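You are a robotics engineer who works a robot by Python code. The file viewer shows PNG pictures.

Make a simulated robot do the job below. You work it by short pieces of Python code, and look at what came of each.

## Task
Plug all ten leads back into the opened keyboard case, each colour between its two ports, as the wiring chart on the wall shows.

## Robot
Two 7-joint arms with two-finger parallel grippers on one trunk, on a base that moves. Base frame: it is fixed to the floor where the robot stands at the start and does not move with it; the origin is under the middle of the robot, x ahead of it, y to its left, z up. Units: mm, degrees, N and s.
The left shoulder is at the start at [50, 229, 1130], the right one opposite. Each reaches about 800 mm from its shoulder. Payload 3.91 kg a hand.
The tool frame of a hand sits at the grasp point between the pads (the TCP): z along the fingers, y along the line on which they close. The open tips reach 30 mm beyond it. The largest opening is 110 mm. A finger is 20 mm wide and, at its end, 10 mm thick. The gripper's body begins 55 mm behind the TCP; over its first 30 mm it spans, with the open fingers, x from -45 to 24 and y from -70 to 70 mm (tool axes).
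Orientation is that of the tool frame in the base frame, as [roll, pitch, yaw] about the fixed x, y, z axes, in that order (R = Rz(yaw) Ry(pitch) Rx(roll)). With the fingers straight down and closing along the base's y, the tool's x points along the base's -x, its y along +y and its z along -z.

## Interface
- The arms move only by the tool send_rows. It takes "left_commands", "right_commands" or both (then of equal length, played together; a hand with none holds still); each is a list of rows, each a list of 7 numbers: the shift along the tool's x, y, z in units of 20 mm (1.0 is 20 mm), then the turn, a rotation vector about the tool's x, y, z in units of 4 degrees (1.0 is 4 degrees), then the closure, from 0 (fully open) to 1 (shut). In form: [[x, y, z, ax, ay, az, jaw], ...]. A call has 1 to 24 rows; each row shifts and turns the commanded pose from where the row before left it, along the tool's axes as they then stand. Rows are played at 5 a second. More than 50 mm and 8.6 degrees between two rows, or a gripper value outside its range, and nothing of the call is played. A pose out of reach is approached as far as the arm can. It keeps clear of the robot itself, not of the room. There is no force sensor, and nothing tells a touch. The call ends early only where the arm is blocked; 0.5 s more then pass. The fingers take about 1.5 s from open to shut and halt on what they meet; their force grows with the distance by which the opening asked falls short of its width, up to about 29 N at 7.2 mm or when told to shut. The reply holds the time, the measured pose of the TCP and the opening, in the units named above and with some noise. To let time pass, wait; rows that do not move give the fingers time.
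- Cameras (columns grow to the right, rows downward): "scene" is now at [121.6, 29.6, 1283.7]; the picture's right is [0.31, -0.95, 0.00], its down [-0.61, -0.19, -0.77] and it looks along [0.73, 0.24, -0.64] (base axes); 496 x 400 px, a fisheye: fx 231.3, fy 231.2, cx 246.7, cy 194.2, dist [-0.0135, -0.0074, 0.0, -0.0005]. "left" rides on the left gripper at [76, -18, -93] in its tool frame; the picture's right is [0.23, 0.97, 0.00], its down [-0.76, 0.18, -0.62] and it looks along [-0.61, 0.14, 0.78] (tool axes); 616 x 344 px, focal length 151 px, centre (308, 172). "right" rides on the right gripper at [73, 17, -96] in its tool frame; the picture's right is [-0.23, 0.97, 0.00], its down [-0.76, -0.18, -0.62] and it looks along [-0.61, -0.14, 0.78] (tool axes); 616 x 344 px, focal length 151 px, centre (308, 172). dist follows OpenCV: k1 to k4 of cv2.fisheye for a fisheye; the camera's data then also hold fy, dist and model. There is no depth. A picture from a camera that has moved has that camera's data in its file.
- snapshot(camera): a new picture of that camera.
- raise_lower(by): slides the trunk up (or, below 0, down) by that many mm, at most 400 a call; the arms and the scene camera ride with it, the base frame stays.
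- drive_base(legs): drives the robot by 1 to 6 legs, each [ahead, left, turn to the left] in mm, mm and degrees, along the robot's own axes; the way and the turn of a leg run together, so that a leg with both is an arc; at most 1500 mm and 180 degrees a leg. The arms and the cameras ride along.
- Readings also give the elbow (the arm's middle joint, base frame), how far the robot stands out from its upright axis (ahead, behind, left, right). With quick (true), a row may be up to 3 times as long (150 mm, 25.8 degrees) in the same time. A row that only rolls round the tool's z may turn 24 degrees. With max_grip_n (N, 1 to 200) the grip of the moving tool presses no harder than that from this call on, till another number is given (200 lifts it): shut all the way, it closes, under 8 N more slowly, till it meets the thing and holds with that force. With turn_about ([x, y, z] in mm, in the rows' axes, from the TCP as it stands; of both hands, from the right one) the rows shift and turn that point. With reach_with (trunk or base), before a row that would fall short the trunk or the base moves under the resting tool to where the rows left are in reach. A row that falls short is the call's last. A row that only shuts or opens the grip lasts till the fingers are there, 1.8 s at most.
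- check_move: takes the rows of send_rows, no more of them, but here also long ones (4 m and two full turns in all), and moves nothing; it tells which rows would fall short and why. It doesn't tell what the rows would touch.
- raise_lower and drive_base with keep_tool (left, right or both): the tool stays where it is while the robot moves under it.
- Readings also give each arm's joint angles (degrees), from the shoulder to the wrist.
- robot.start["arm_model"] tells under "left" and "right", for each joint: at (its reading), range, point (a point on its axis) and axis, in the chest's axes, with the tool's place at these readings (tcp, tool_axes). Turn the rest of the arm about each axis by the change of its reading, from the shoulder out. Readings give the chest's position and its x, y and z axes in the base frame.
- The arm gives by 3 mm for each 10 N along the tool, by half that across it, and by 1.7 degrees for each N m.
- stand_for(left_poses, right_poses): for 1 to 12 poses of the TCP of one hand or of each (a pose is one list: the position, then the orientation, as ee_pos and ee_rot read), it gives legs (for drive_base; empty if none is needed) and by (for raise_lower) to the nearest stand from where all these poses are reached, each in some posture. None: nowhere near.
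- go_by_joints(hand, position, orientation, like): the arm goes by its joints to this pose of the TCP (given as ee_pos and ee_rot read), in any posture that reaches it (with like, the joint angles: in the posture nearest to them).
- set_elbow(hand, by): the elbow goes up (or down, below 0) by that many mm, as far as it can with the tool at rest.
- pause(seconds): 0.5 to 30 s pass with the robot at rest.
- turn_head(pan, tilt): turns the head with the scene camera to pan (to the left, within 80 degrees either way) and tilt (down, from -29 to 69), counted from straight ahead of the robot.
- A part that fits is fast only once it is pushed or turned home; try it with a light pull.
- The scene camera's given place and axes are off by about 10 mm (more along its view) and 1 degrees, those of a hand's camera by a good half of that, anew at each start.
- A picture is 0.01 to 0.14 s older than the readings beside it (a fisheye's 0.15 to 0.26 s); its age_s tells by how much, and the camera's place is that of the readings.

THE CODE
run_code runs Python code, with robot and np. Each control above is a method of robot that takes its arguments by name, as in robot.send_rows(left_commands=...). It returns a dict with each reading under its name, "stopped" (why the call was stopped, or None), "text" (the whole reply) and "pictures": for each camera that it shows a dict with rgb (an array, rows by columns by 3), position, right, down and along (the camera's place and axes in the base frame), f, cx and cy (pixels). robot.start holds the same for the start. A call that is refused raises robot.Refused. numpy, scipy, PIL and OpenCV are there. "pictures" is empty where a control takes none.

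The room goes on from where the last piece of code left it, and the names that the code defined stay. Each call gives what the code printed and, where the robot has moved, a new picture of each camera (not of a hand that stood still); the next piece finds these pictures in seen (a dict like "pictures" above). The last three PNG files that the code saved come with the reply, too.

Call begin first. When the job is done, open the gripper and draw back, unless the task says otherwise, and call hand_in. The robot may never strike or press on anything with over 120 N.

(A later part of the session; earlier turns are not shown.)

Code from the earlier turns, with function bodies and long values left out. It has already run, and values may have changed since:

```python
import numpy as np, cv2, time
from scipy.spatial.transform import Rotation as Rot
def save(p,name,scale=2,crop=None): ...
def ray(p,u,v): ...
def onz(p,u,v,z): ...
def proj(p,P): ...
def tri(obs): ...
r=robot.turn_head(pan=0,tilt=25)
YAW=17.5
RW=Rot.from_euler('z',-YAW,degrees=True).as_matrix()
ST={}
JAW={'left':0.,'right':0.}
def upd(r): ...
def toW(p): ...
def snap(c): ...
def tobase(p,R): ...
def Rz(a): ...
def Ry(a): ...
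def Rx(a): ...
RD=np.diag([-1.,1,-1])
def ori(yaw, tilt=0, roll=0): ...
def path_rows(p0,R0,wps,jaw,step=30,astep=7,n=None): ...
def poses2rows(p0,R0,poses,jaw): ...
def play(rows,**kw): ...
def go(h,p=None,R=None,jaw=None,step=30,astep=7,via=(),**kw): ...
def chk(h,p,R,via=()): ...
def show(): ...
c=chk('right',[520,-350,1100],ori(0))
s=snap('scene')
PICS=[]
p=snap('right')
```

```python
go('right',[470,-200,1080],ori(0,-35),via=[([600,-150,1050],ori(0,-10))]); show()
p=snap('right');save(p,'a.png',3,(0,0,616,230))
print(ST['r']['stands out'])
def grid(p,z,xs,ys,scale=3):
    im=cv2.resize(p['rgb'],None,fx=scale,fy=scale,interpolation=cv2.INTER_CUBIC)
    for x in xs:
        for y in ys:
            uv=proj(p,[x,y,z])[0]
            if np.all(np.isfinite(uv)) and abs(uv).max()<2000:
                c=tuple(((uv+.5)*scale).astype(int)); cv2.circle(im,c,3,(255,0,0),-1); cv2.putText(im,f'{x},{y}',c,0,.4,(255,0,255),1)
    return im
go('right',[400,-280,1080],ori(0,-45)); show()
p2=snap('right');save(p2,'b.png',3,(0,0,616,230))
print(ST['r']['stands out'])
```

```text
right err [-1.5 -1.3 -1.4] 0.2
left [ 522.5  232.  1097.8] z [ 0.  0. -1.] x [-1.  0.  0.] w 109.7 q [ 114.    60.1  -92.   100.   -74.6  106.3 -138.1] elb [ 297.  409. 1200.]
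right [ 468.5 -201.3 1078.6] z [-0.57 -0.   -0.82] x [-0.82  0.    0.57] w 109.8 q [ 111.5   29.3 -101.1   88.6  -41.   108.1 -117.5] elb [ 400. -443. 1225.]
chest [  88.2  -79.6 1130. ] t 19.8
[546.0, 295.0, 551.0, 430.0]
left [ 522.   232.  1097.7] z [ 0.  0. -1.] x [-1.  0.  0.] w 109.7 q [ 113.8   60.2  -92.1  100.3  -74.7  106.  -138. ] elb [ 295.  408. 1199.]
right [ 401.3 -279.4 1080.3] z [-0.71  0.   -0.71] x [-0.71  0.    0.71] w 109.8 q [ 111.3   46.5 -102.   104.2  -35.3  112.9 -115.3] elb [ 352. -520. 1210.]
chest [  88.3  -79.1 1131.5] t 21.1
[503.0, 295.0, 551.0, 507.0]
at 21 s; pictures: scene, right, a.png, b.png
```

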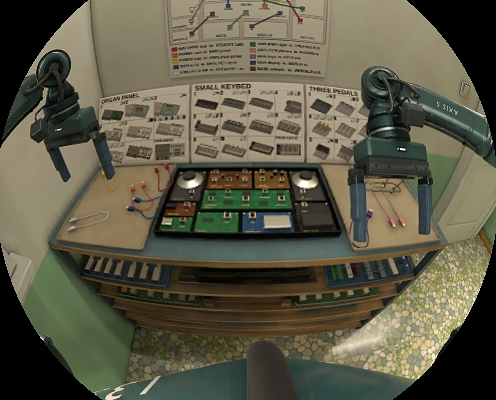

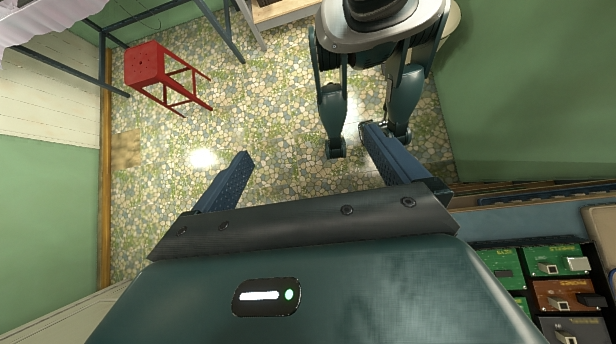

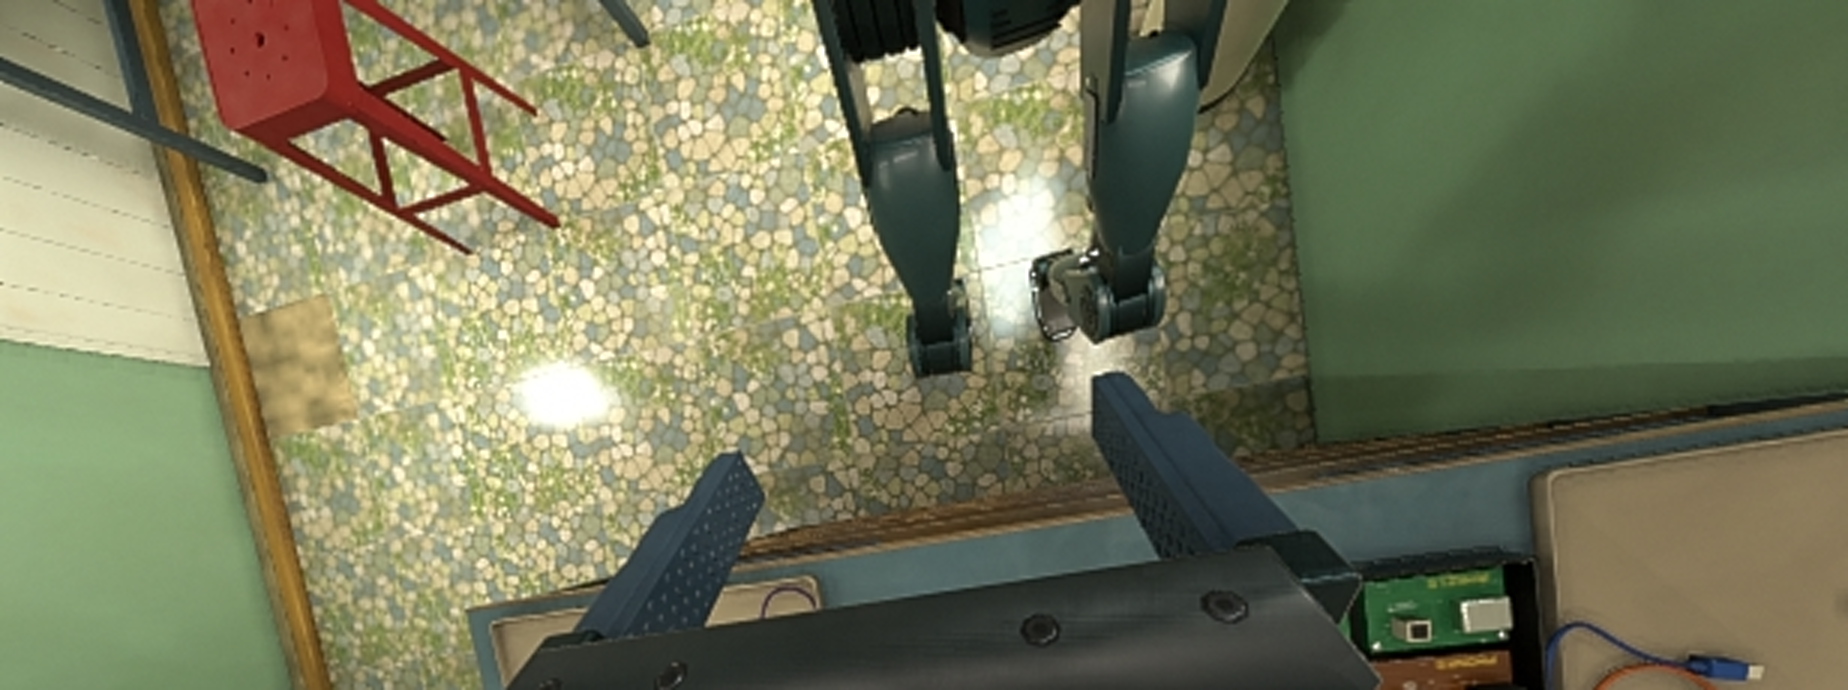

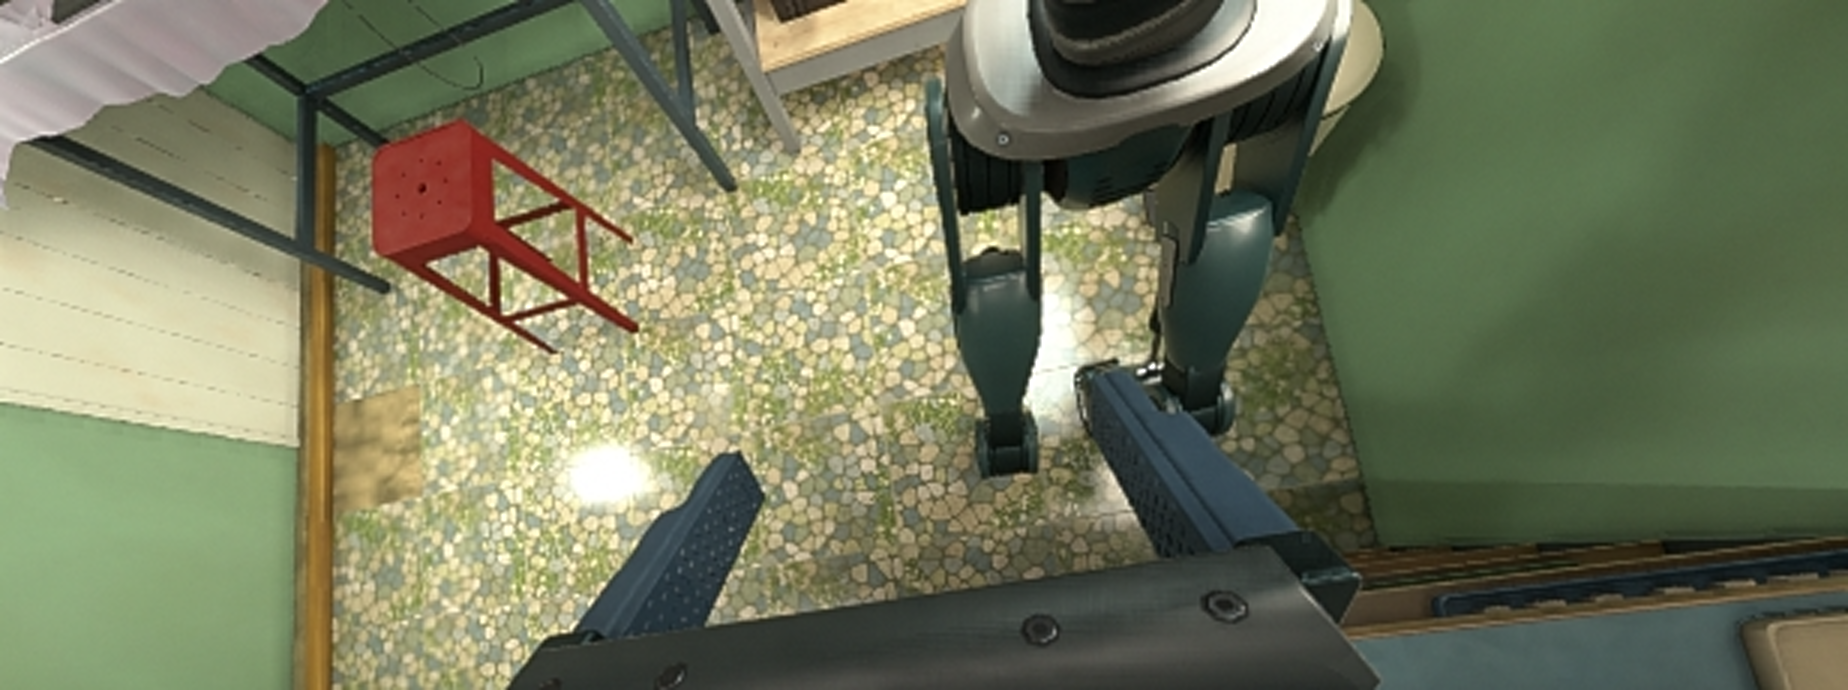

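```python
print('kneeR',tri([(p,940/3,372/3),(p2,1007/3,472/3)]))
print('kneeL',tri([(p,1130/3,335/3),(p2,1207/3,430/3)]))
print('thighR',tri([(p,910/3,115/3),(p2,995/3,250/3)]))
print('hip',tri([(p,1005/3,52/3),(p2,1100/3,205/3)]))
print('wall floor',onz(p,1305/3,380/3,0),onz(p,1280/3,100/3,0),onz(p2,1355/3,480/3,0),onz(p2,1310/3,250/3,0))
print('bench front',onz(p,470/3,608/3,835),onz(p,1840/3,430/3,835))
AM=robot.start['arm_model']
def fk(h,q,full=False):
    m=AM[h]; dq=np.radians(np.array(q)-m['at'])
    R=np.eye(3);t=np.zeros(3);pts=[];axs=[]
    for i in range(7):
        a=np.array(m['axis'][i]);a=a/np.linalg.norm(a);c=np.array(m['point'][i])
        pts.append(R@c+t);axs.append(R@a)
        Ri=Rot.from_rotvec(a*dq[i]).as_matrix()
        t=R@(c-Ri@c)+t;R=R@Ri
    P=R@np.array(m['tcp'])+t;RR=R@np.array(m['tool_axes']).T
    return (P,RR,np.array(pts),np.array(axs)) if full else (P,RR)
for h in('left','right'):
    P,RR,pts,axs=fk(h,ST[h+'_q'],True); c=RW@np.array(ST['r']['chest position']);print(P+c,ST[h][0],pts+c,ST[h+'_e'])
```

```text
kneeR (array([ 277.5013645 , -221.46749836,  449.75593649]), [array([ 0. , -0.1]), array([-0.,  0.])])
kneeL (array([295.00684512,  53.60858098, 520.64884816]), [array([ 0.6, -2.3]), array([-0.5,  2.2])])
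thighR (array([  10.10309286, -191.30062094,  620.22962001]), [array([ 0.1, -0.6]), array([-0.1,  0.5])])
hip (array([ 75.21156016, -92.86404785, 739.51524641]), [array([ 0.1, -0.6]), array([-0.2,  0.5])])
wall floor [372.79014964 596.19312149   0.        ] [-260.12161381  626.97601764    0.        ] [370.22863325 587.83258737   0.        ] [-212.15724258  634.46249692    0.        ]
bench front [ 491.92531306 -683.04835916  835.        ] [534.18877039 351.4306956  835.        ]
[ 521.46506548  231.20565779 1097.73694791] [ 522.01315999  231.96359801 1097.7       ] [[ 138.29691709   85.48701476 1131.5       ]
 [ 138.29691709  149.88701476 1131.5       ]
 [ 180.60276018  230.63527119 1150.14067391]
 [ 295.44158393  408.98424492 1199.9915328 ]
 [ 375.74896719  362.44157098 1231.48174869]
 [ 521.44682014  231.19014649 1287.73705256]
 [ 521.39488111  231.19186126 1232.73707711]] [ 295.08709229  408.47087774 1199.2       ]
[ 400.93019166 -280.11382219 1081.08213854] [ 401.25679535 -279.39132805 1080.3       ] [[ 138.29691709 -243.71298524 1131.5       ]
 [ 138.29691709 -308.11298524 1131.5       ]
 [ 197.96240378 -375.52683595 1154.71254897]
 [ 351.81035071 -519.4843111  1210.3193343 ]
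 [ 421.3902978  -450.49522853 1215.47272631]
 [ 534.98714999 -281.08462313 1215.72161812]
 [ 496.1810928  -280.80459934 1176.7471199 ]] [ 352.04884966 -519.92693473 1209.5       ]
at 21 s; pictures: none, as the robot has not moved
```

```python
go('left',[440,100,1080],ori(0,-45)); show()
p3=snap('left');save(p3,'a.png',3,(0,0,616,230))
```

```text
left err [-0.3 -2.2  2.9] 0.4
left [ 439.7   97.8 1082.9] z [-0.71 -0.01 -0.71] x [-0.71  0.    0.71] w 109.7 q [ 114.2   37.5 -107.8   93.5  -33.7  112.6 -121.1] elb [ 375.  321. 1231.]
right [ 402.4 -279.3 1081.4] z [-0.71  0.   -0.7 ] x [-0.7  -0.    0.71] w 109.8 q [ 112.    46.  -102.9  103.8  -34.7  113.1 -115.7] elb [ 352. -519. 1210.]
chest [  88.4  -79.5 1128.9] t 23.0
at 23 s; pictures: scene, left, a.png
```

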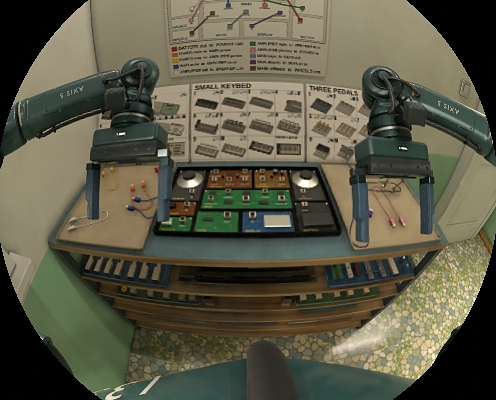

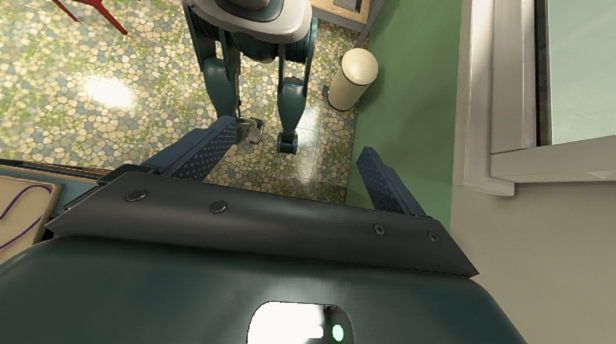

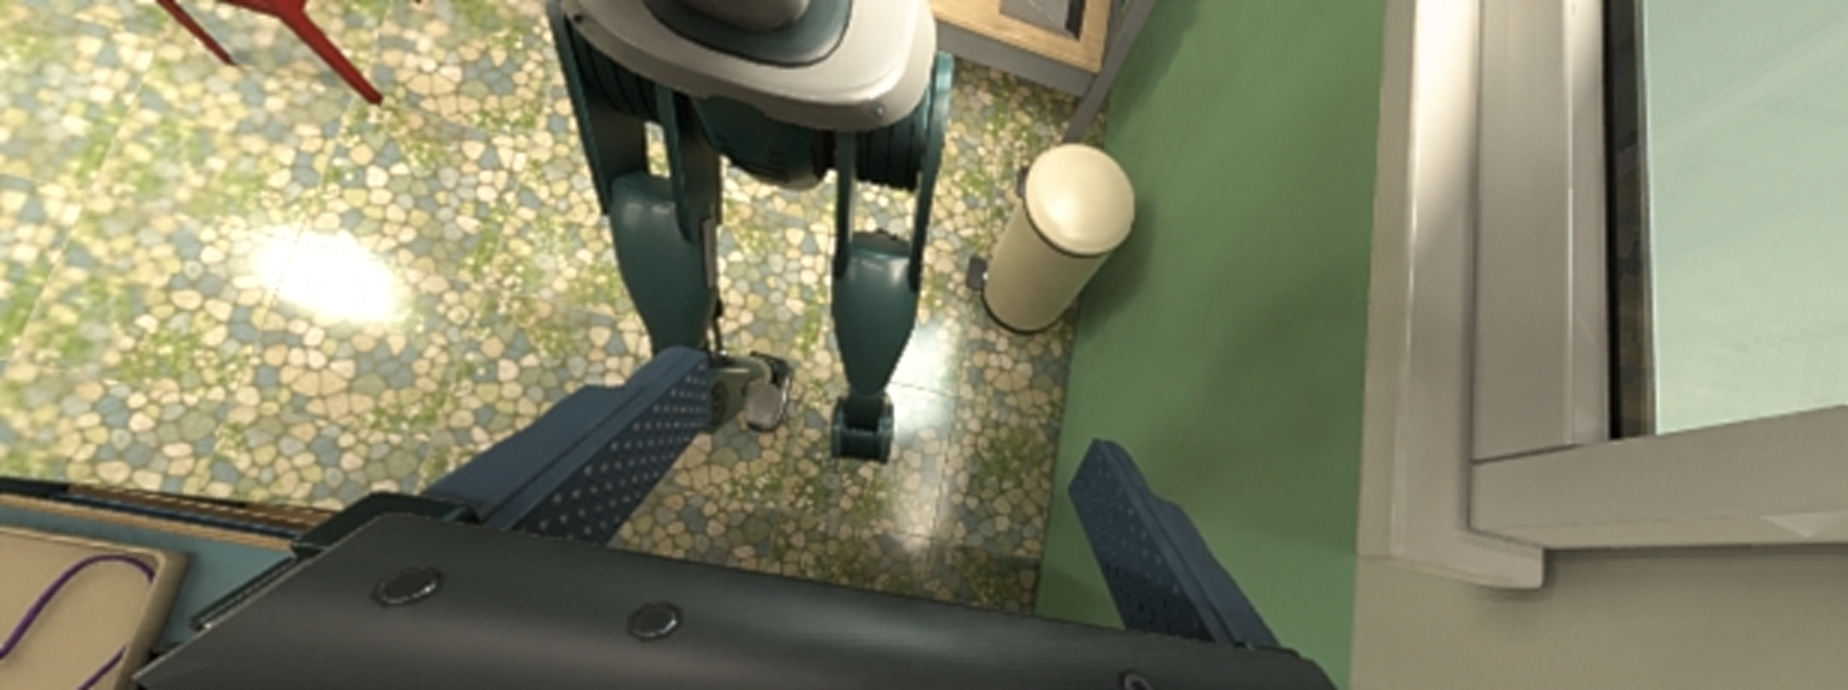

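```python
print('kneeL',tri([(p,1130/3,335/3),(p3,862/3,460/3)]))
print('wall floor',onz(p3,1040/3,580/3,0),onz(p3,1075/3,330/3,0))
print('bench front',onz(p3,20/3,498/3,835),onz(p3,280/3,538/3,835))
for y in(560,590): 
    for uv in[(1355,600),(1355,552),(1472,528),(1540,582)]:
        d=ray(p3,uv[0]/3,uv[1]/3);o=p3['position'];print(y,(o+d*(y-o[1])/d[1]).round())
sc=snap('scene')
print('bench',onz(sc,49,246,835),onz(sc,447,247,835),onz(sc,250,257,835))
```

```text
kneeL (array([290.98842958,  66.16940315, 473.62372097]), [array([-0. , -0.4]), array([-0.1,  0.3])])
wall floor [419.38262246 595.51610741   0.        ] [-327.6177964   602.85941404    0.        ]
bench front [ 497.60304434 -436.16860799  835.        ] [ 498.75923064 -296.11143383  835.        ]
560 [410. 560. 828.]
560 [364. 560. 826.]
560 [346. 560. 911.]
560 [388. 560. 948.]
590 [408. 590. 804.]
590 [358. 590. 802.]
590 [339. 590. 893.]
590 [384. 590. 932.]
bench [498.32363814 533.26643278 835.        ] [ 492.42745014 -703.03838303  835.        ] [521.47191881 -87.22256191 835.        ]
at 23 s; pictures: none, as the robot has not moved
```

```python
go('left',[440,130,1080],ori(0,-10))
go('right',[440,-290,1080],ori(0,-10))
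r=upd(robot.drive_base(legs=[[160,0,0]])); show(); print(r['robot x, y, heading'])
upd(robot.turn_head(pan=0,tilt=50))
PICS=[]
go('right',[780,-180,960],ori(0,0),via=[([700,-200,1000],ori(0,-5))]); show()
p=snap('right');PICS.append(p);save(p,'a.png',3,(0,0,616,230))
```

```text
left err [ 0.2 -0.8 -1.9] 0.1
STOPPED: stopped in leg 1: the robot was blocked (the scanner: something stands in the base's way); the commanded pose is now the measured one
left [ 568.4  128.6 1079.7] z [-0.18  0.   -0.98] x [-0.98 -0.    0.18] w 109.7 q [ 123.8   51.8 -104.3  114.8  -57.1   98.  -118. ] elb [ 437.  381. 1241.]
right [ 565.7 -289.2 1080.5] z [-0.17 -0.   -0.99] x [-0.99 -0.    0.17] w 109.8 q [ 118.6   53.1  -97.5  115.5  -59.1  101.1 -116.2] elb [ 443. -545. 1228.]
chest [ 216.4  -79.1 1132.1] t 31.9
[230.4, -12.3, 17.4]
right err [-2.3 -2.1 -0.4] 0.2
left [ 568.4  128.6 1079.5] z [-0.18  0.   -0.98] x [-0.98 -0.    0.18] w 109.7 q [ 123.5   51.9 -104.5  115.1  -57.5   97.6 -118. ] elb [ 441.  381. 1244.]
right [ 777.7 -182.1  959.6] z [-0. -0. -1.] x [-1.  0.  0.] w 109.8 q [  99.3   18.6 -103.6   67.9  -77.7   83.9 -132.3] elb [ 563. -392. 1182.]
chest [ 215.9  -79.4 1134.8] t 35.6
at 36 s; pictures: scene, right, left, a.png
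```

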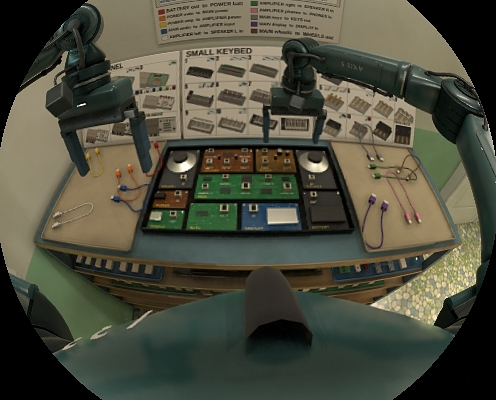

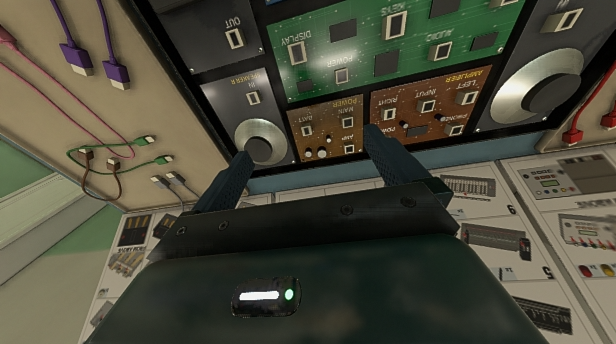

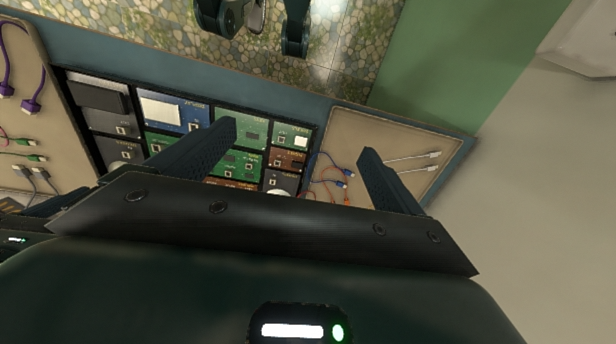

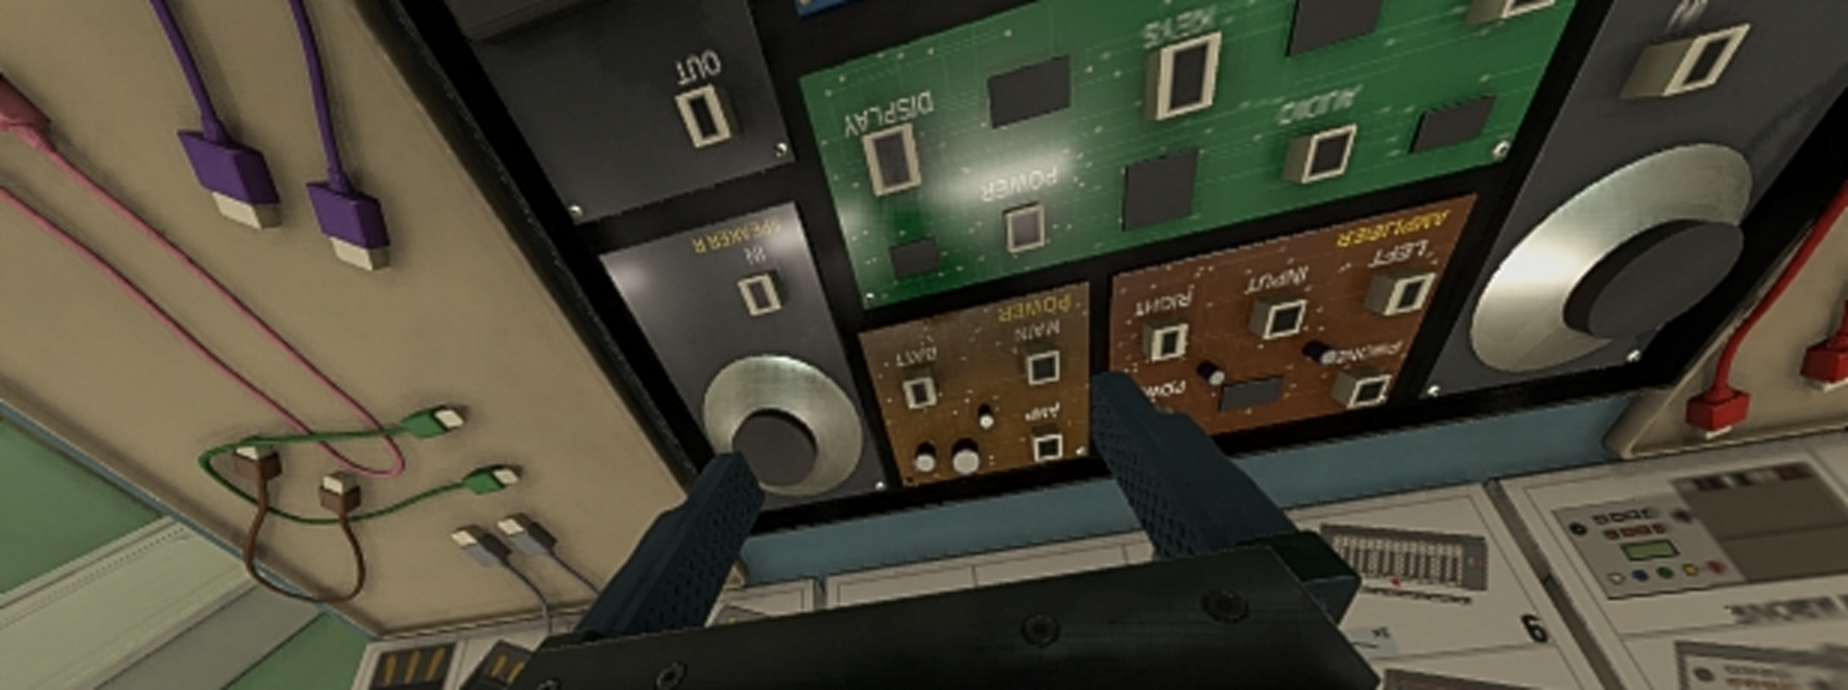

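```python
L=[];L2=[]
for i in range(6):
    upd(robot.pause(seconds=0.5)); p=snap('right'); P,R=ST['right']
    C=np.stack([p['right'],p['down'],p['along']],1)
    print(P.round(2),p['position'].round(2),(R.T@(p['position']-P)).round(2),np.degrees(Rot.from_matrix(R.T@C).as_rotvec()).round(2),np.degrees(Rot.from_matrix(ori(0).T@R).as_rotvec()).round(2),p['f'],p['age_s'],ST['r']['chest position'],ST['right_w'])
r=robot.snapshot(camera='right'); print(r['text'],r['taken'])
```

```text
[ 777.68 -182.29  959.7 ] [ 705.86 -163.63 1055.3 ] [ 71.81  18.49 -95.63] [-27.24 -34.59  98.86] [ 0.1 -0.  -0. ] 151.2 0.038 [229.8, -10.8, 1134.7] 109.8
[ 777.58 -182.26  959.6 ] [ 705.77 -163.6  1055.3 ] [ 71.81  18.49 -95.73] [-27.22 -34.58  98.87] [ 0.1 -0.  -0. ] 151.2 0.015 [229.8, -10.8, 1134.7] 109.8
[ 777.55 -182.35  959.7 ] [ 705.74 -163.7  1055.3 ] [ 71.81  18.49 -95.63] [-27.22 -34.58  98.88] [ 0.1 -0.  -0. ] 151.2 0.026 [229.8, -10.8, 1134.7] 109.8
[ 777.55 -182.35  959.7 ] [ 705.77 -163.6  1055.3 ] [ 71.78  18.59 -95.63] [-27.23 -34.58  98.88] [ 0.1 -0.  -0. ] 151.2 0.036 [229.8, -10.8, 1134.7] 109.8
[ 777.58 -182.26  959.7 ] [ 705.77 -163.6  1055.3 ] [ 71.81  18.49 -95.63] [-27.23 -34.58  98.88] [ 0.1 -0.  -0. ] 151.2 0.013 [229.8, -10.8, 1134.7] 109.8
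[ 777.58 -182.26  959.7 ] [ 705.77 -163.6  1055.3 ] [ 71.81  18.49 -95.63] [-27.23 -34.58  98.87] [ 0.1 -0.  -0. ] 151.2 0.023 [229.8, -10.8, 1134.7] 109.8
taken
at 39 s; pictures: scene
```

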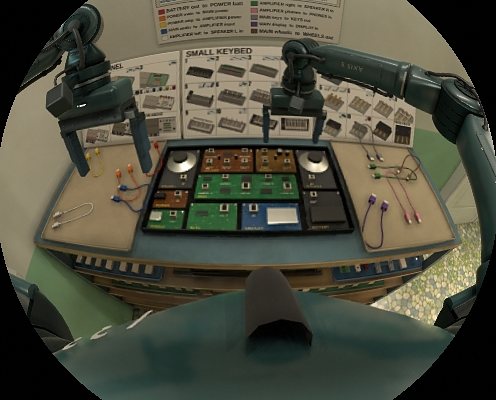

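```python
import pickle
CAL=[]
def shot(h,settle=True):
    if settle: upd(robot.pause(seconds=0.5))
    p=snap(h); p['hand']=h; p['tcp']=ST[h][0].copy(); p['R']=ST[h][1].copy(); p['q']=ST[h+'_q'].copy(); p['w']=ST[h+'_w']
    p['chest']=RW@np.array(ST['r']['chest position']); p['t']=ST['r']['time_s']
    p['C0']=np.stack([p['right'],p['down'],p['along']],1); p['pos0']=p['position'].copy()
    return p
def sheet(ps,name,cols=3,crop=(0,0,616,230),scale=1):
    x0,y0,x1,y1=crop
    ims=[(p['rgb'] if isinstance(p,dict) else p)[y0:y1,x0:x1] for p in ps]
    while len(ims)%cols: ims.append(np.zeros_like(ims[0]))
    save(np.vstack([np.hstack(ims[i:i+cols]) for i in range(0,len(ims),cols)]),name,scale)
go('left',[540,260,1080],ori(0,-10))
views=[([780,-180,950],ori(0,0)),([780,-60,950],ori(0,10)),([700,-40,950],ori(0,10)),([700,-180,950],ori(0,0)),([720,-130,950],ori(-45,0)),([720,-160,950],ori(-90,0)),([720,-80,950],ori(-90,-20)),([680,-120,950],ori(-135,-15)),([660,-100,950],ori(-180,-10)),([700,-60,950],ori(-225,10)),([700,-60,950],ori(-270,20)),([720,-140,950],ori(-270,30))]
for P,R in views:
    c=chk('right',P,R)
    if 'every row' not in c['text']: print(P,c['text']); continue
    go('right',P,R); p=shot('right'); CAL.append(p)
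    print(p['q'],(p['R'].T@(p['position']-p['tcp'])).round(2),np.degrees(Rot.from_matrix(p['R'].T@p['C0']).as_rotvec()).round(2))
sheet(CAL,'a.png')
```

```text
left err [-0.2 -0.9  1.9] 0.1
[  98.2   17.8 -103.8   66.8  -78.3   83.  -132.5] [ 74.25  18.73 -96.63] [-27.51 -34.55  98.85]
[  98.2    2.4 -103.7   62.5  -85.1   76.9 -120.1] [ 73.84  17.68 -96.72] [-27.33 -34.47  98.83]
[ 102.6    5.4 -105.    82.8  -85.5   75.6 -103.3] [ 71.86  17.28 -96.72] [-27.43 -34.51  98.82]
right err [-1.8 -1.2 -0.8] 0.3
[ 101.8   27.6 -104.6   92.5  -79.8   80.4 -117.2] [ 71.37  17.86 -95.66] [-27.43 -34.5   98.76]
[ 102.6   16.9 -106.6   81.3  -75.9   79.6  -73.8] [ 72.93  16.49 -96.26] [-27.42 -34.5   98.72]
[ 105.7   20.9 -110.7   84.6  -73.8   77.   -30.7] [ 73.23  17.26 -96.37] [-27.42 -34.56  98.8 ]
right err [-2.   0.8  0.4] 0.0
[  99.4   20.2 -103.5   83.7  -69.6   63.5  -31.6] [ 72.71  17.59 -97.94] [-27.46 -34.34  98.77]
right err [2.5 0.1 0.8] 0.2
[ 110.4   24.5 -114.6  103.   -82.5   57.8   30.3] [ 73.19  15.94 -95.25] [-27.35 -34.48  98.66]
[ 114.8   13.8 -117.5  101.6  -79.7   64.5   82. ] [ 72.85  15.32 -95.32] [-27.38 -34.55  98.77]
[ 105.7    6.9 -113.1   73.8  -58.1   72.7  102.7] [ 72.39  16.71 -96.74] [-27.37 -34.53  98.75]
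[ 110.9   14.3 -119.7   86.9  -55.    50.8  147. ] [ 71.75  16.03 -95.55] [-27.35 -34.64  98.6 ]
[ 106.3   31.2 -116.7   90.2  -52.8   49.8  131.9] [ 72.52  16.65 -96.01] [-27.28 -34.61  98.68]
at 63 s; pictures: scene, right, left, a.png
```

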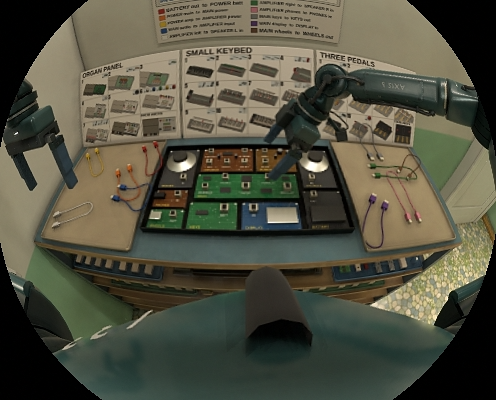

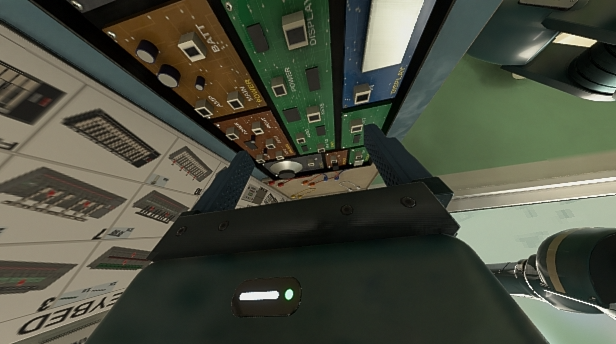

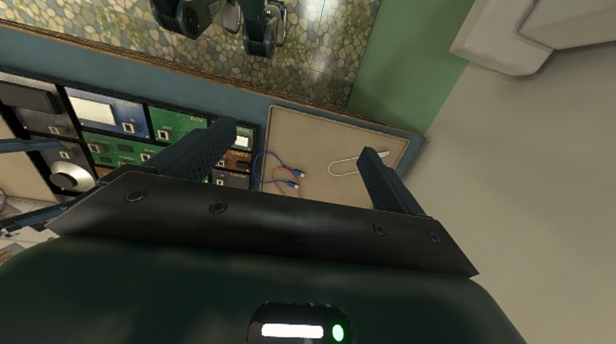

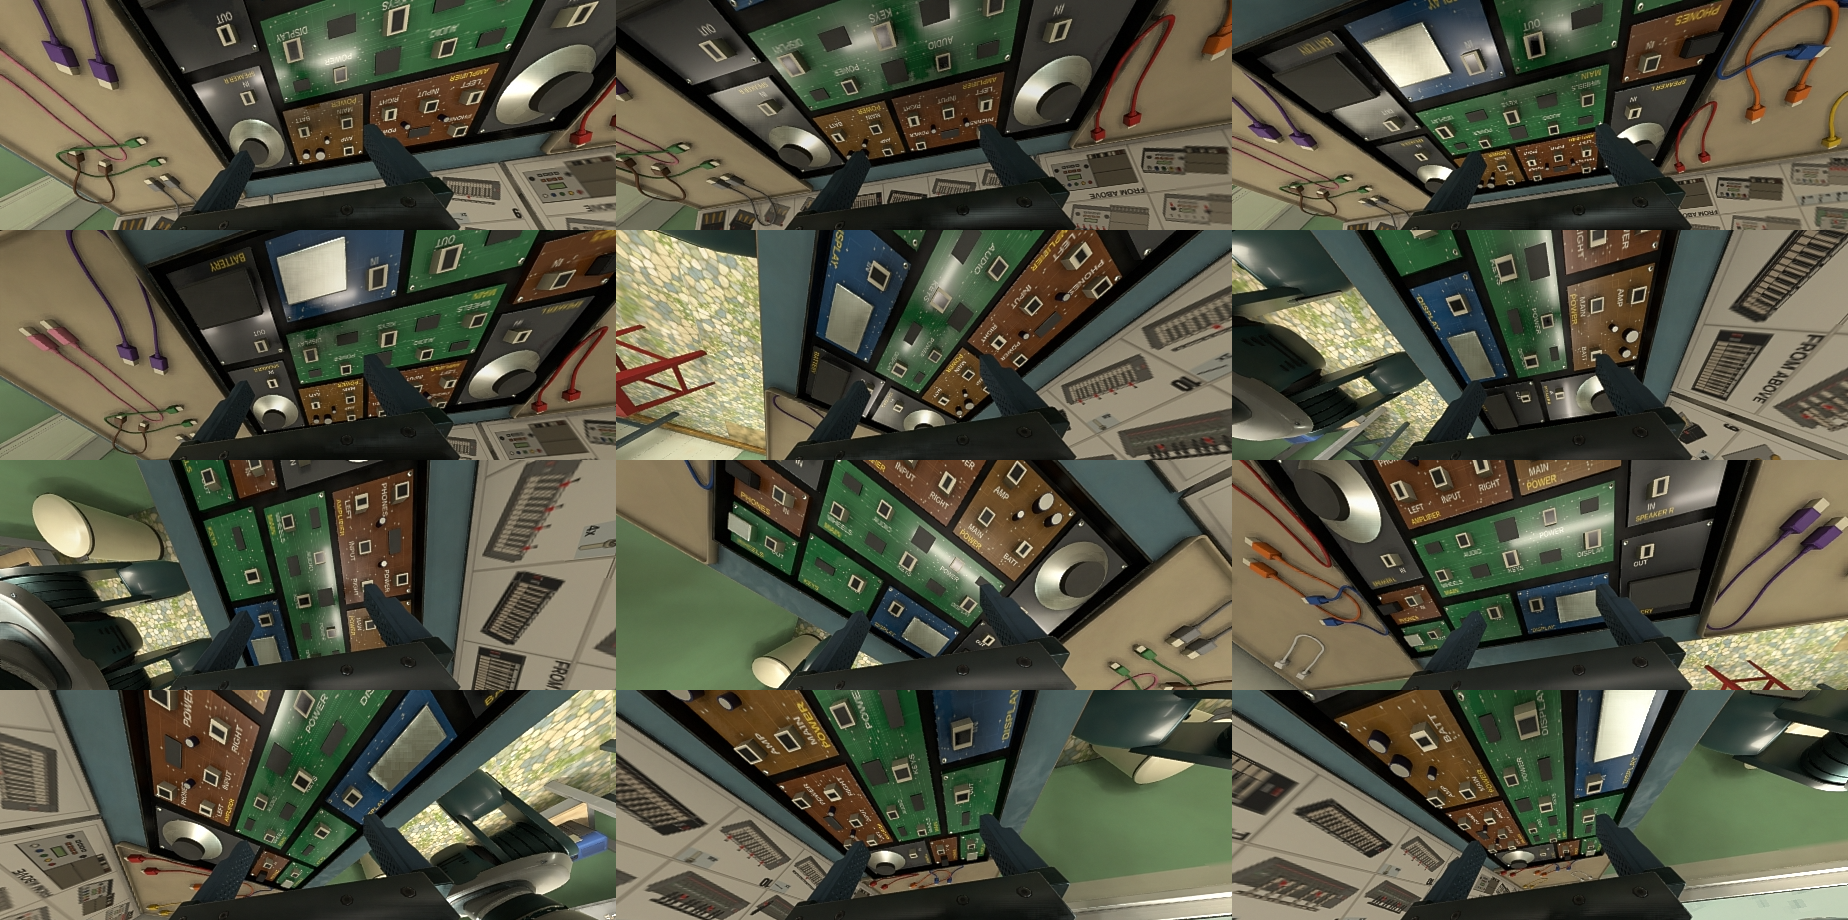

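```python
go('right',[600,-380,1080],ori(-135,-10),via=[([680,-250,1030],ori(-225,10))])
views=[([780,20,950],ori(0,0)),([780,-100,950],ori(0,10)),([700,-120,950],ori(0,10)),([700,20,950],ori(0,0)),([720,-30,950],ori(45,0)),([720,0,950],ori(90,0)),([720,-80,950],ori(90,-20)),([680,-40,950],ori(135,-15)),([660,-60,950],ori(180,-10)),([700,-100,950],ori(225,10)),([700,-100,950],ori(270,20)),([720,-20,950],ori(270,30))]
go('left',[680,100,1020],ori(0,0))
for P,R in views:
    c=chk('left',P,R)
    if 'every row' not in c['text']: print(P,c['text']); continue
    go('left',P,R); p=shot('left'); CAL.append(p)
    print(p['q'],(p['R'].T@(p['position']-p['tcp'])).round(2),np.degrees(Rot.from_matrix(p['R'].T@p['C0']).as_rotvec()).round(2))
sheet(CAL[12:],'a.png')
pickle.dump(CAL,open('cal.pkl','wb'))
go('left',[600,220,1080],ori(135,-10),via=[([680,90,1030],ori(225,10))]);show()
```

```text
right err [ 1.1 -1.9 -0.8] 0.4
left err [ 0.6 -1.2 -1.6] 0.1
[ 100.3   17.5 -106.8   67.1  -75.7   81.2 -132.8] [ 75.47 -17.18 -93.87] [-32.61 -25.75  73.87]
[ 100.6    1.6 -107.6   62.4  -80.8   75.  -120.9] [ 76.41 -19.48 -93.28] [-32.51 -25.73  73.82]
left err [-0.6  0.   2.8] 0.5
[ 105.9    4.8 -108.6   83.6  -82.    72.6 -103.4] [ 76.12 -17.34 -92.69] [-32.6  -25.82  73.69]
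left err [ 0.1  2.  -1.4] 0.4
[ 105.5   26.3 -109.9   91.8  -76.1   76.9 -118.7] [ 75.63 -19.12 -92.5 ] [-32.69 -25.66  73.77]
[ 106.    15.2 -111.9   81.   -71.9   76.1  -74.3] [ 75.43 -19.05 -92.33] [-32.45 -25.92  73.7 ]
[ 109.    18.9 -116.4   84.1  -69.2   72.9  -32. ] [ 76.36 -18.   -93.83] [-32.41 -25.75  73.72]
[ 101.8   19.4 -107.8   83.3  -65.9   60.4  -33.2] [ 75.52 -17.71 -91.84] [-32.6  -25.81  73.83]
[ 117.3   20.9 -122.7  103.2  -76.    51.1   29.2] [ 75.67 -16.92 -92.91] [-32.44 -25.83  73.63]
[ 122.9    8.8 -126.6  101.2  -70.2   55.8   78.7] [ 75.57 -18.81 -93.1 ] [-32.66 -25.88  73.69]
[ 112.1    4.  -123.1   74.7  -47.5   66.4   98.5] [ 75.52 -17.17 -92.43] [-32.54 -25.85  73.73]
left err [-0.9  0.7  2.1] 0.3
[ 117.8    9.6 -129.6   86.6  -41.5   45.5  139.7] [ 76.14 -16.68 -91.95] [-32.38 -25.9   73.83]
left err [ 0.8 -1.3 -1.4] 0.4
[ 113.    27.  -127.2   89.4  -40.8   45.   124.9] [ 77.42 -16.75 -93.  ] [-32.6  -25.83  73.77]
left err [-1.3  1.7 -0.8] 0.5
left [ 598.7  221.7 1079.2] z [ 0.13 -0.13 -0.98] x [ 0.7  -0.69  0.18] w 109.7 q [ 137.6   71.6 -117.5  117.5  -69.    89.3   -0.6] elb [ 347.  435. 1209.]
right [ 600.7 -382.2 1079.2] z [ 0.12  0.12 -0.98] x [0.7  0.69 0.18] w 109.8 q [ 125.5   72.5 -103.9  116.9  -71.4   92.9    0.6] elb [ 361. -597. 1192.]
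chest [ 215.7  -79.8 1130.3] t 98.7
at 99 s; pictures: scene, right, left, a.png
```

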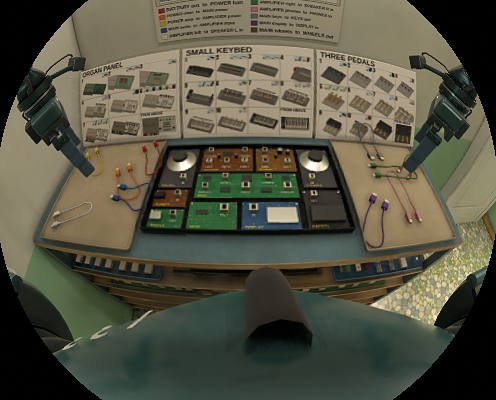

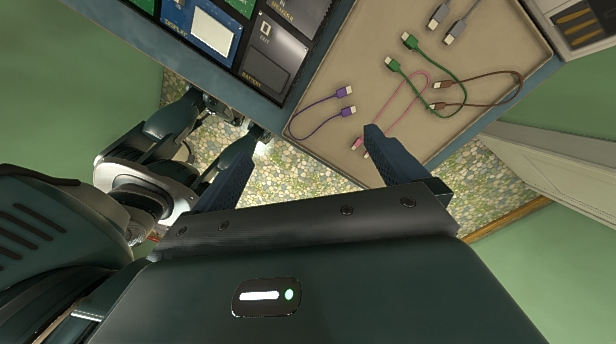

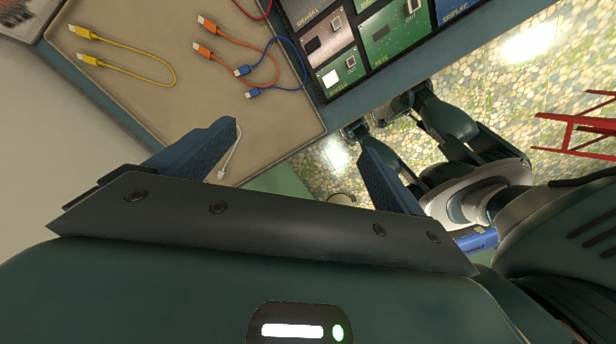

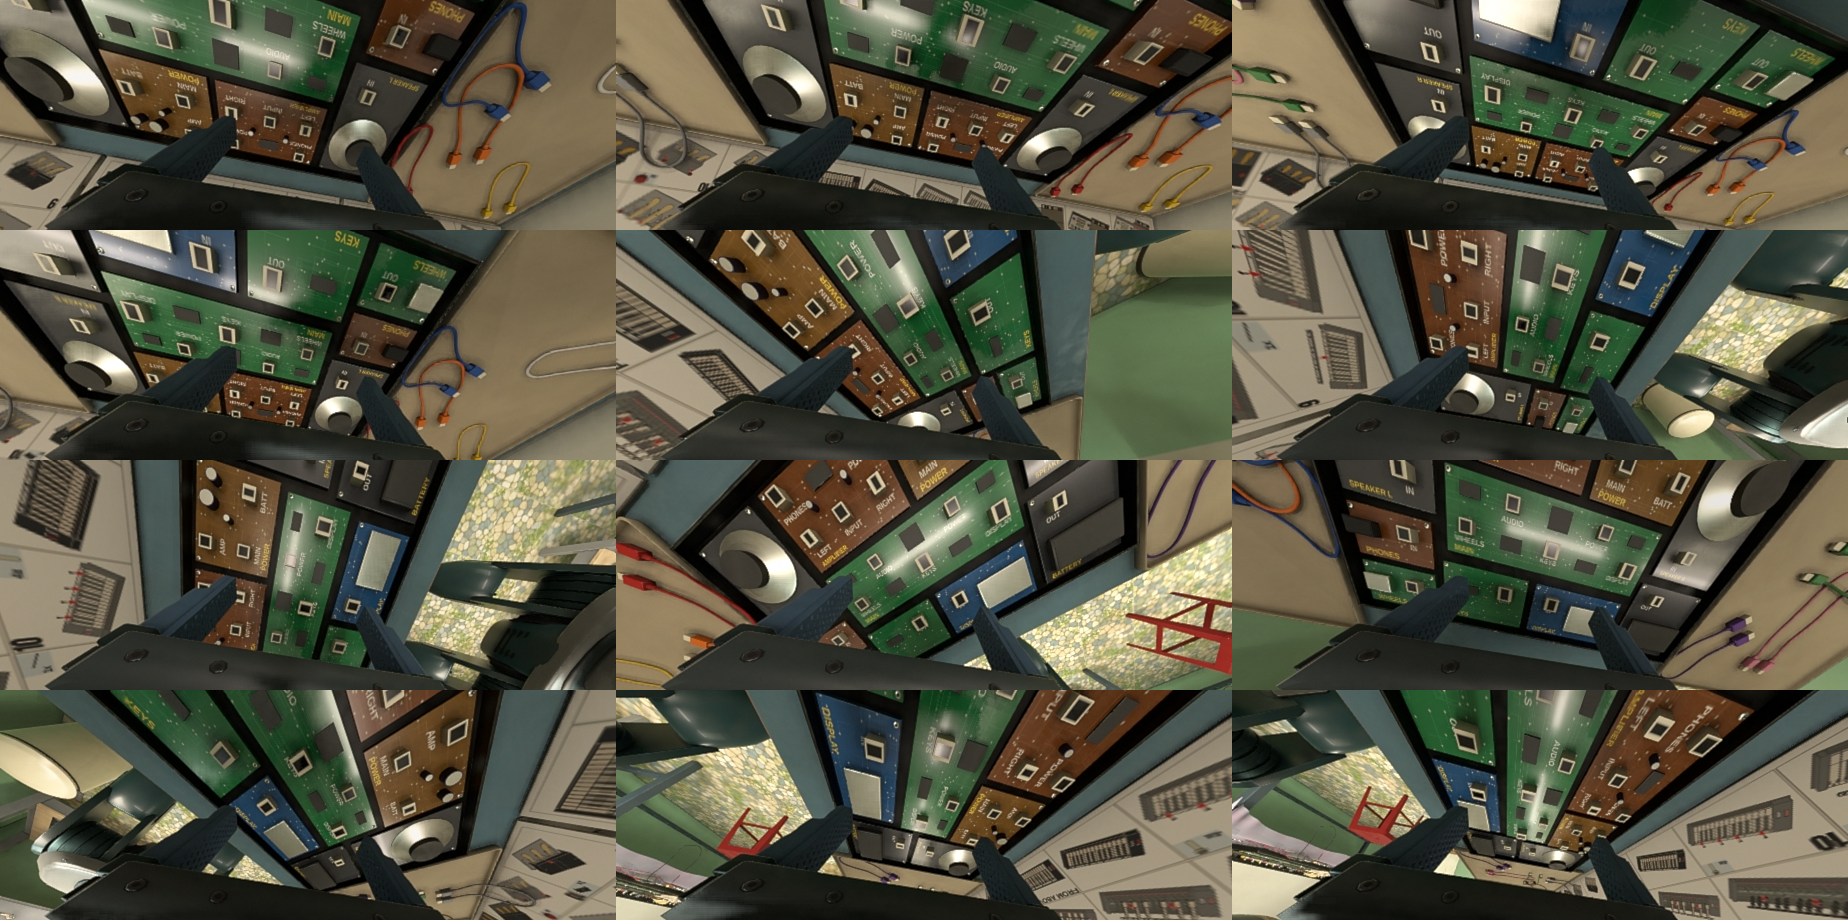

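```python
print(tri([(CAL[0],291,51),(CAL[3],312,124),(CAL[8],361,80),(CAL[14],260,95)]))
def rect(p,z,x0,x1,y0,y1,res=1.,interp=cv2.INTER_CUBIC):
    # top view: up=+x, left=+y ; res px per mm
    nx=int(round((x1-x0)*res));ny=int(round((y1-y0)*res))
    X=x1-(np.arange(nx)+.5)/res;Y=y1-(np.arange(ny)+.5)/res
    P=np.stack(np.broadcast_arrays(X[:,None],Y[None,:],np.array(float(z))),-1).reshape(-1,3)
    uv=np.nan_to_num(proj(p,P),nan=-99).reshape(nx,ny,2).astype(np.float32)
    return cv2.remap(p['rgb'],uv[...,0],uv[...,1],interp)
def ticks(im,x0,x1,y0,y1,res,d=50):
    im=im.copy()
    for x in range(int(np.ceil(x0/d))*d,int(x1)+1,d):
        v=int((x1-x)*res);cv2.line(im,(0,v),(12,v),(255,255,0),1);cv2.putText(im,str(x),(14,v+4),0,.4,(255,255,0),1)
    for y in range(int(np.ceil(y0/d))*d,int(y1)+1,d):
        u=int((y1-y)*res);cv2.line(im,(u,0),(u,12),(255,255,0),1);cv2.putText(im,str(y),(u-12,24),0,.4,(255,255,0),1)
    return im
B=(560,880,-340,180)
ims=[rect(CAL[i],858,*B,res=3).astype(float) for i in range(24)]
A=np.array(ims);A[A.sum(-1)==0]=np.nan
M=np.nan_to_num(np.nanmedian(A[[0,1,2,3,4,5,6,7,8,12,13,14,15,16,17,18,19,20]],0)).astype(np.uint8)
save(ticks(M,*B,3),'a.png',1)
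```

```text
(array([ 706.40273342, -179.45220391,  829.04035358]), [array([0.6, 3.7]), array([-3.3, -0.8]), array([3.4, 3.4]), array([6.6, 4.3])])
at 99 s; pictures: a.png
```

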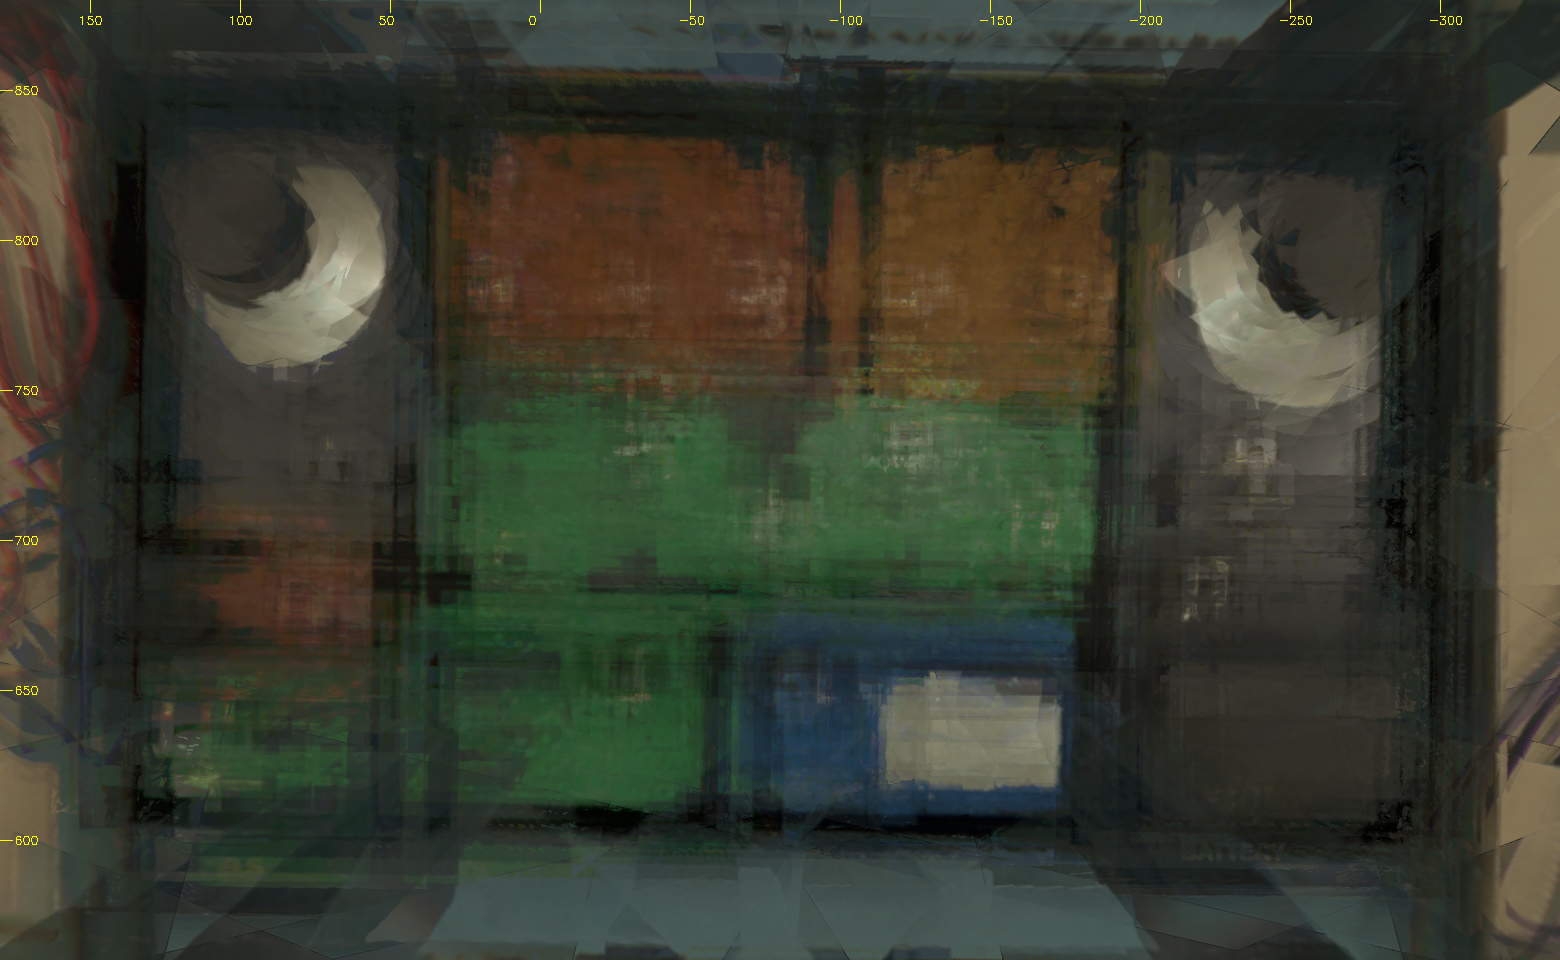

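```python
from scipy.optimize import least_squares
from scipy.sparse import lil_matrix
# gripper masks (open)
MASK={}
for h,sl in(('right',slice(0,12)),('left',slice(12,24))):
    m=np.ones((344,616),np.uint8)*255
    if h=='right': poly=[(0,344),(80,344),(145,255),(178,210),(205,185),(243,147),(258,165),(243,205),(385,180),(360,145),(362,120),(378,120),(440,178),(462,200),(465,240),(565,344)]
    else: poly=[(0,255),(44,225),(95,178),(150,155),(195,125),(232,113),(240,140),(208,182),(372,198),(353,163),(365,143),(385,160),(425,212),(445,220),(482,278),(525,344),(0,344)]
    cv2.fillPoly(m,[np.array(poly,np.int32)],0); MASK[h]=m
sift=cv2.SIFT_create(contrastThreshold=0.02)
B=(560,880,-340,180);res=2.0;ZB=822
F=[]
for p in CAL:
    im=rect(p,ZB,*B,res=res);mk=rect({**p,'rgb':MASK[p['hand']]},ZB,*B,res=res,interp=cv2.INTER_NEAREST)
    mk=cv2.erode(mk,np.ones((9,9),np.uint8))
    k,d=sift.detectAndCompute(cv2.cvtColor(im,cv2.COLOR_RGB2GRAY),mk)
    xy=np.array([[B[1]-(q.pt[1]+.5)/res,B[3]-(q.pt[0]+.5)/res,ZB] for q in k]);uv=proj(p,xy)
    F.append((xy,uv,d,np.array([q.size for q in k])))
bf=cv2.BFMatcher();MT=[]
for i in range(24):
    for j in range(i+1,24):
        ms=[m for m,n in bf.knnMatch(F[i][2],F[j][2],k=2) if m.distance<.75*n.distance and np.linalg.norm(F[i][0][m.queryIdx]-F[j][0][m.trainIdx])<35 and F[i][3][m.queryIdx]<25]
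        if len(ms)<10: continue
        a=np.array([F[i][0][m.queryIdx][:2] for m in ms]);b=np.array([F[j][0][m.trainIdx][:2] for m in ms])
        H,inl=cv2.findHomography(a,b,cv2.RANSAC,1.2)
        if inl is None or inl.sum()<10: continue
        for m,o in zip(ms,inl.ravel()):
            if o: MT.append((i,j,*F[i][1][m.queryIdx],*F[j][1][m.trainIdx]))
MT=np.array(MT);print(MT.shape,np.bincount(MT[:,:2].astype(int).ravel()))
NOM={}
for h in('left','right'):
    ps=[p for p in CAL if p['hand']==h]
    NOM[h]=(np.mean([p['R'].T@(p['pos0']-p['tcp']) for p in ps],0),Rot.from_matrix([p['R'].T@p['C0'] for p in ps]).mean().as_matrix());print(NOM[h])
I=MT[:,0].astype(int);J=MT[:,1].astype(int);HID=np.array([p['hand']=='left' for p in CAL]).astype(int)
def cams(x,mode):
    O=[];C=[]
    for k,p in enumerate(CAL):
        d=x[6*HID[k]:6*HID[k]+6]
        if mode=='cam': o,c=p['pos0'],p['C0']
        else: o,c=p['tcp']+p['R']@NOM[p['hand']][0],p['R']@NOM[p['hand']][1]
        O.append(o+c@d[:3]);C.append(c@Rot.from_rotvec(d[3:]/100).as_matrix())
    return np.array(O),np.array(C)
def onplane(O,C,uv,pl,f=151.2):
    d=np.einsum('nij,nj->ni',C,np.c_[(uv[:,0]-308)/f,(uv[:,1]-172)/f,np.ones(len(uv))])
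    n=np.array([pl[1]/1000,pl[2]/1000,1]);t=(pl[0]-(O-[720,-80,0])@n)/(d@n)
    return O+d*t[:,None]
def resid(x,mode):
    O,C=cams(x,mode)
    return (onplane(O[I],C[I],MT[:,2:4],x[12:15],151.2+x[15])-onplane(O[J],C[J],MT[:,4:6],x[12:15],151.2+x[15]))[:,:2].ravel()
for mode in('cam','tcp'):
    x0=np.zeros(16);x0[12]=ZB
    s=least_squares(resid,x0,args=(mode,),loss='soft_l1',f_scale=.5);print(mode,s.x.round(2),np.median(abs(s.fun)),s.cost)
```

```text
(11111, 6) [ 885  837  527  695 1182  804  767 1604 1421  969 1005  505  956 1100
  607  474 1068  938  797 1471 1413  829  820  548]
(array([ 75.93977642, -17.8510175 , -92.81083915]), array([[ 2.27343449e-01, -7.61225731e-01, -6.07330505e-01],
       [ 9.73814636e-01,  1.77648887e-01,  1.41865876e-01],
       [-1.00366913e-04, -6.23679613e-01,  7.81680069e-01]]))
(array([ 72.74151848,  16.96235738, -96.26416122]), array([[-2.27159389e-01, -7.61779891e-01, -6.06704220e-01],
       [ 9.73857593e-01, -1.77674896e-01, -1.41538050e-01],
       [ 2.47310556e-05, -6.22995208e-01,  7.82225652e-01]]))
cam [ 6.890e+00  1.840e+00 -2.110e+00 -1.390e+00 -1.330e+00 -8.200e-01
  6.390e+00  1.188e+01  9.130e+00  4.600e-01 -5.500e-01  6.000e-02
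  8.346e+02 -1.840e+00  1.570e+00  7.700e-01] 0.676481390952361 5697.322485144985
tcp [ 6.5200e+00  2.7900e+00 -2.7600e+00 -1.3000e+00 -1.1300e+00 -1.0300e+00
  6.4000e+00  1.2770e+01  8.9000e+00  6.6000e-01 -3.7000e-01 -2.5000e-01
  8.3454e+02 -3.0600e+00 -1.9000e+00  3.1000e-01] 0.5962804679351876 4522.949993146482
at 99 s; pictures: none, as the robot has not moved
```

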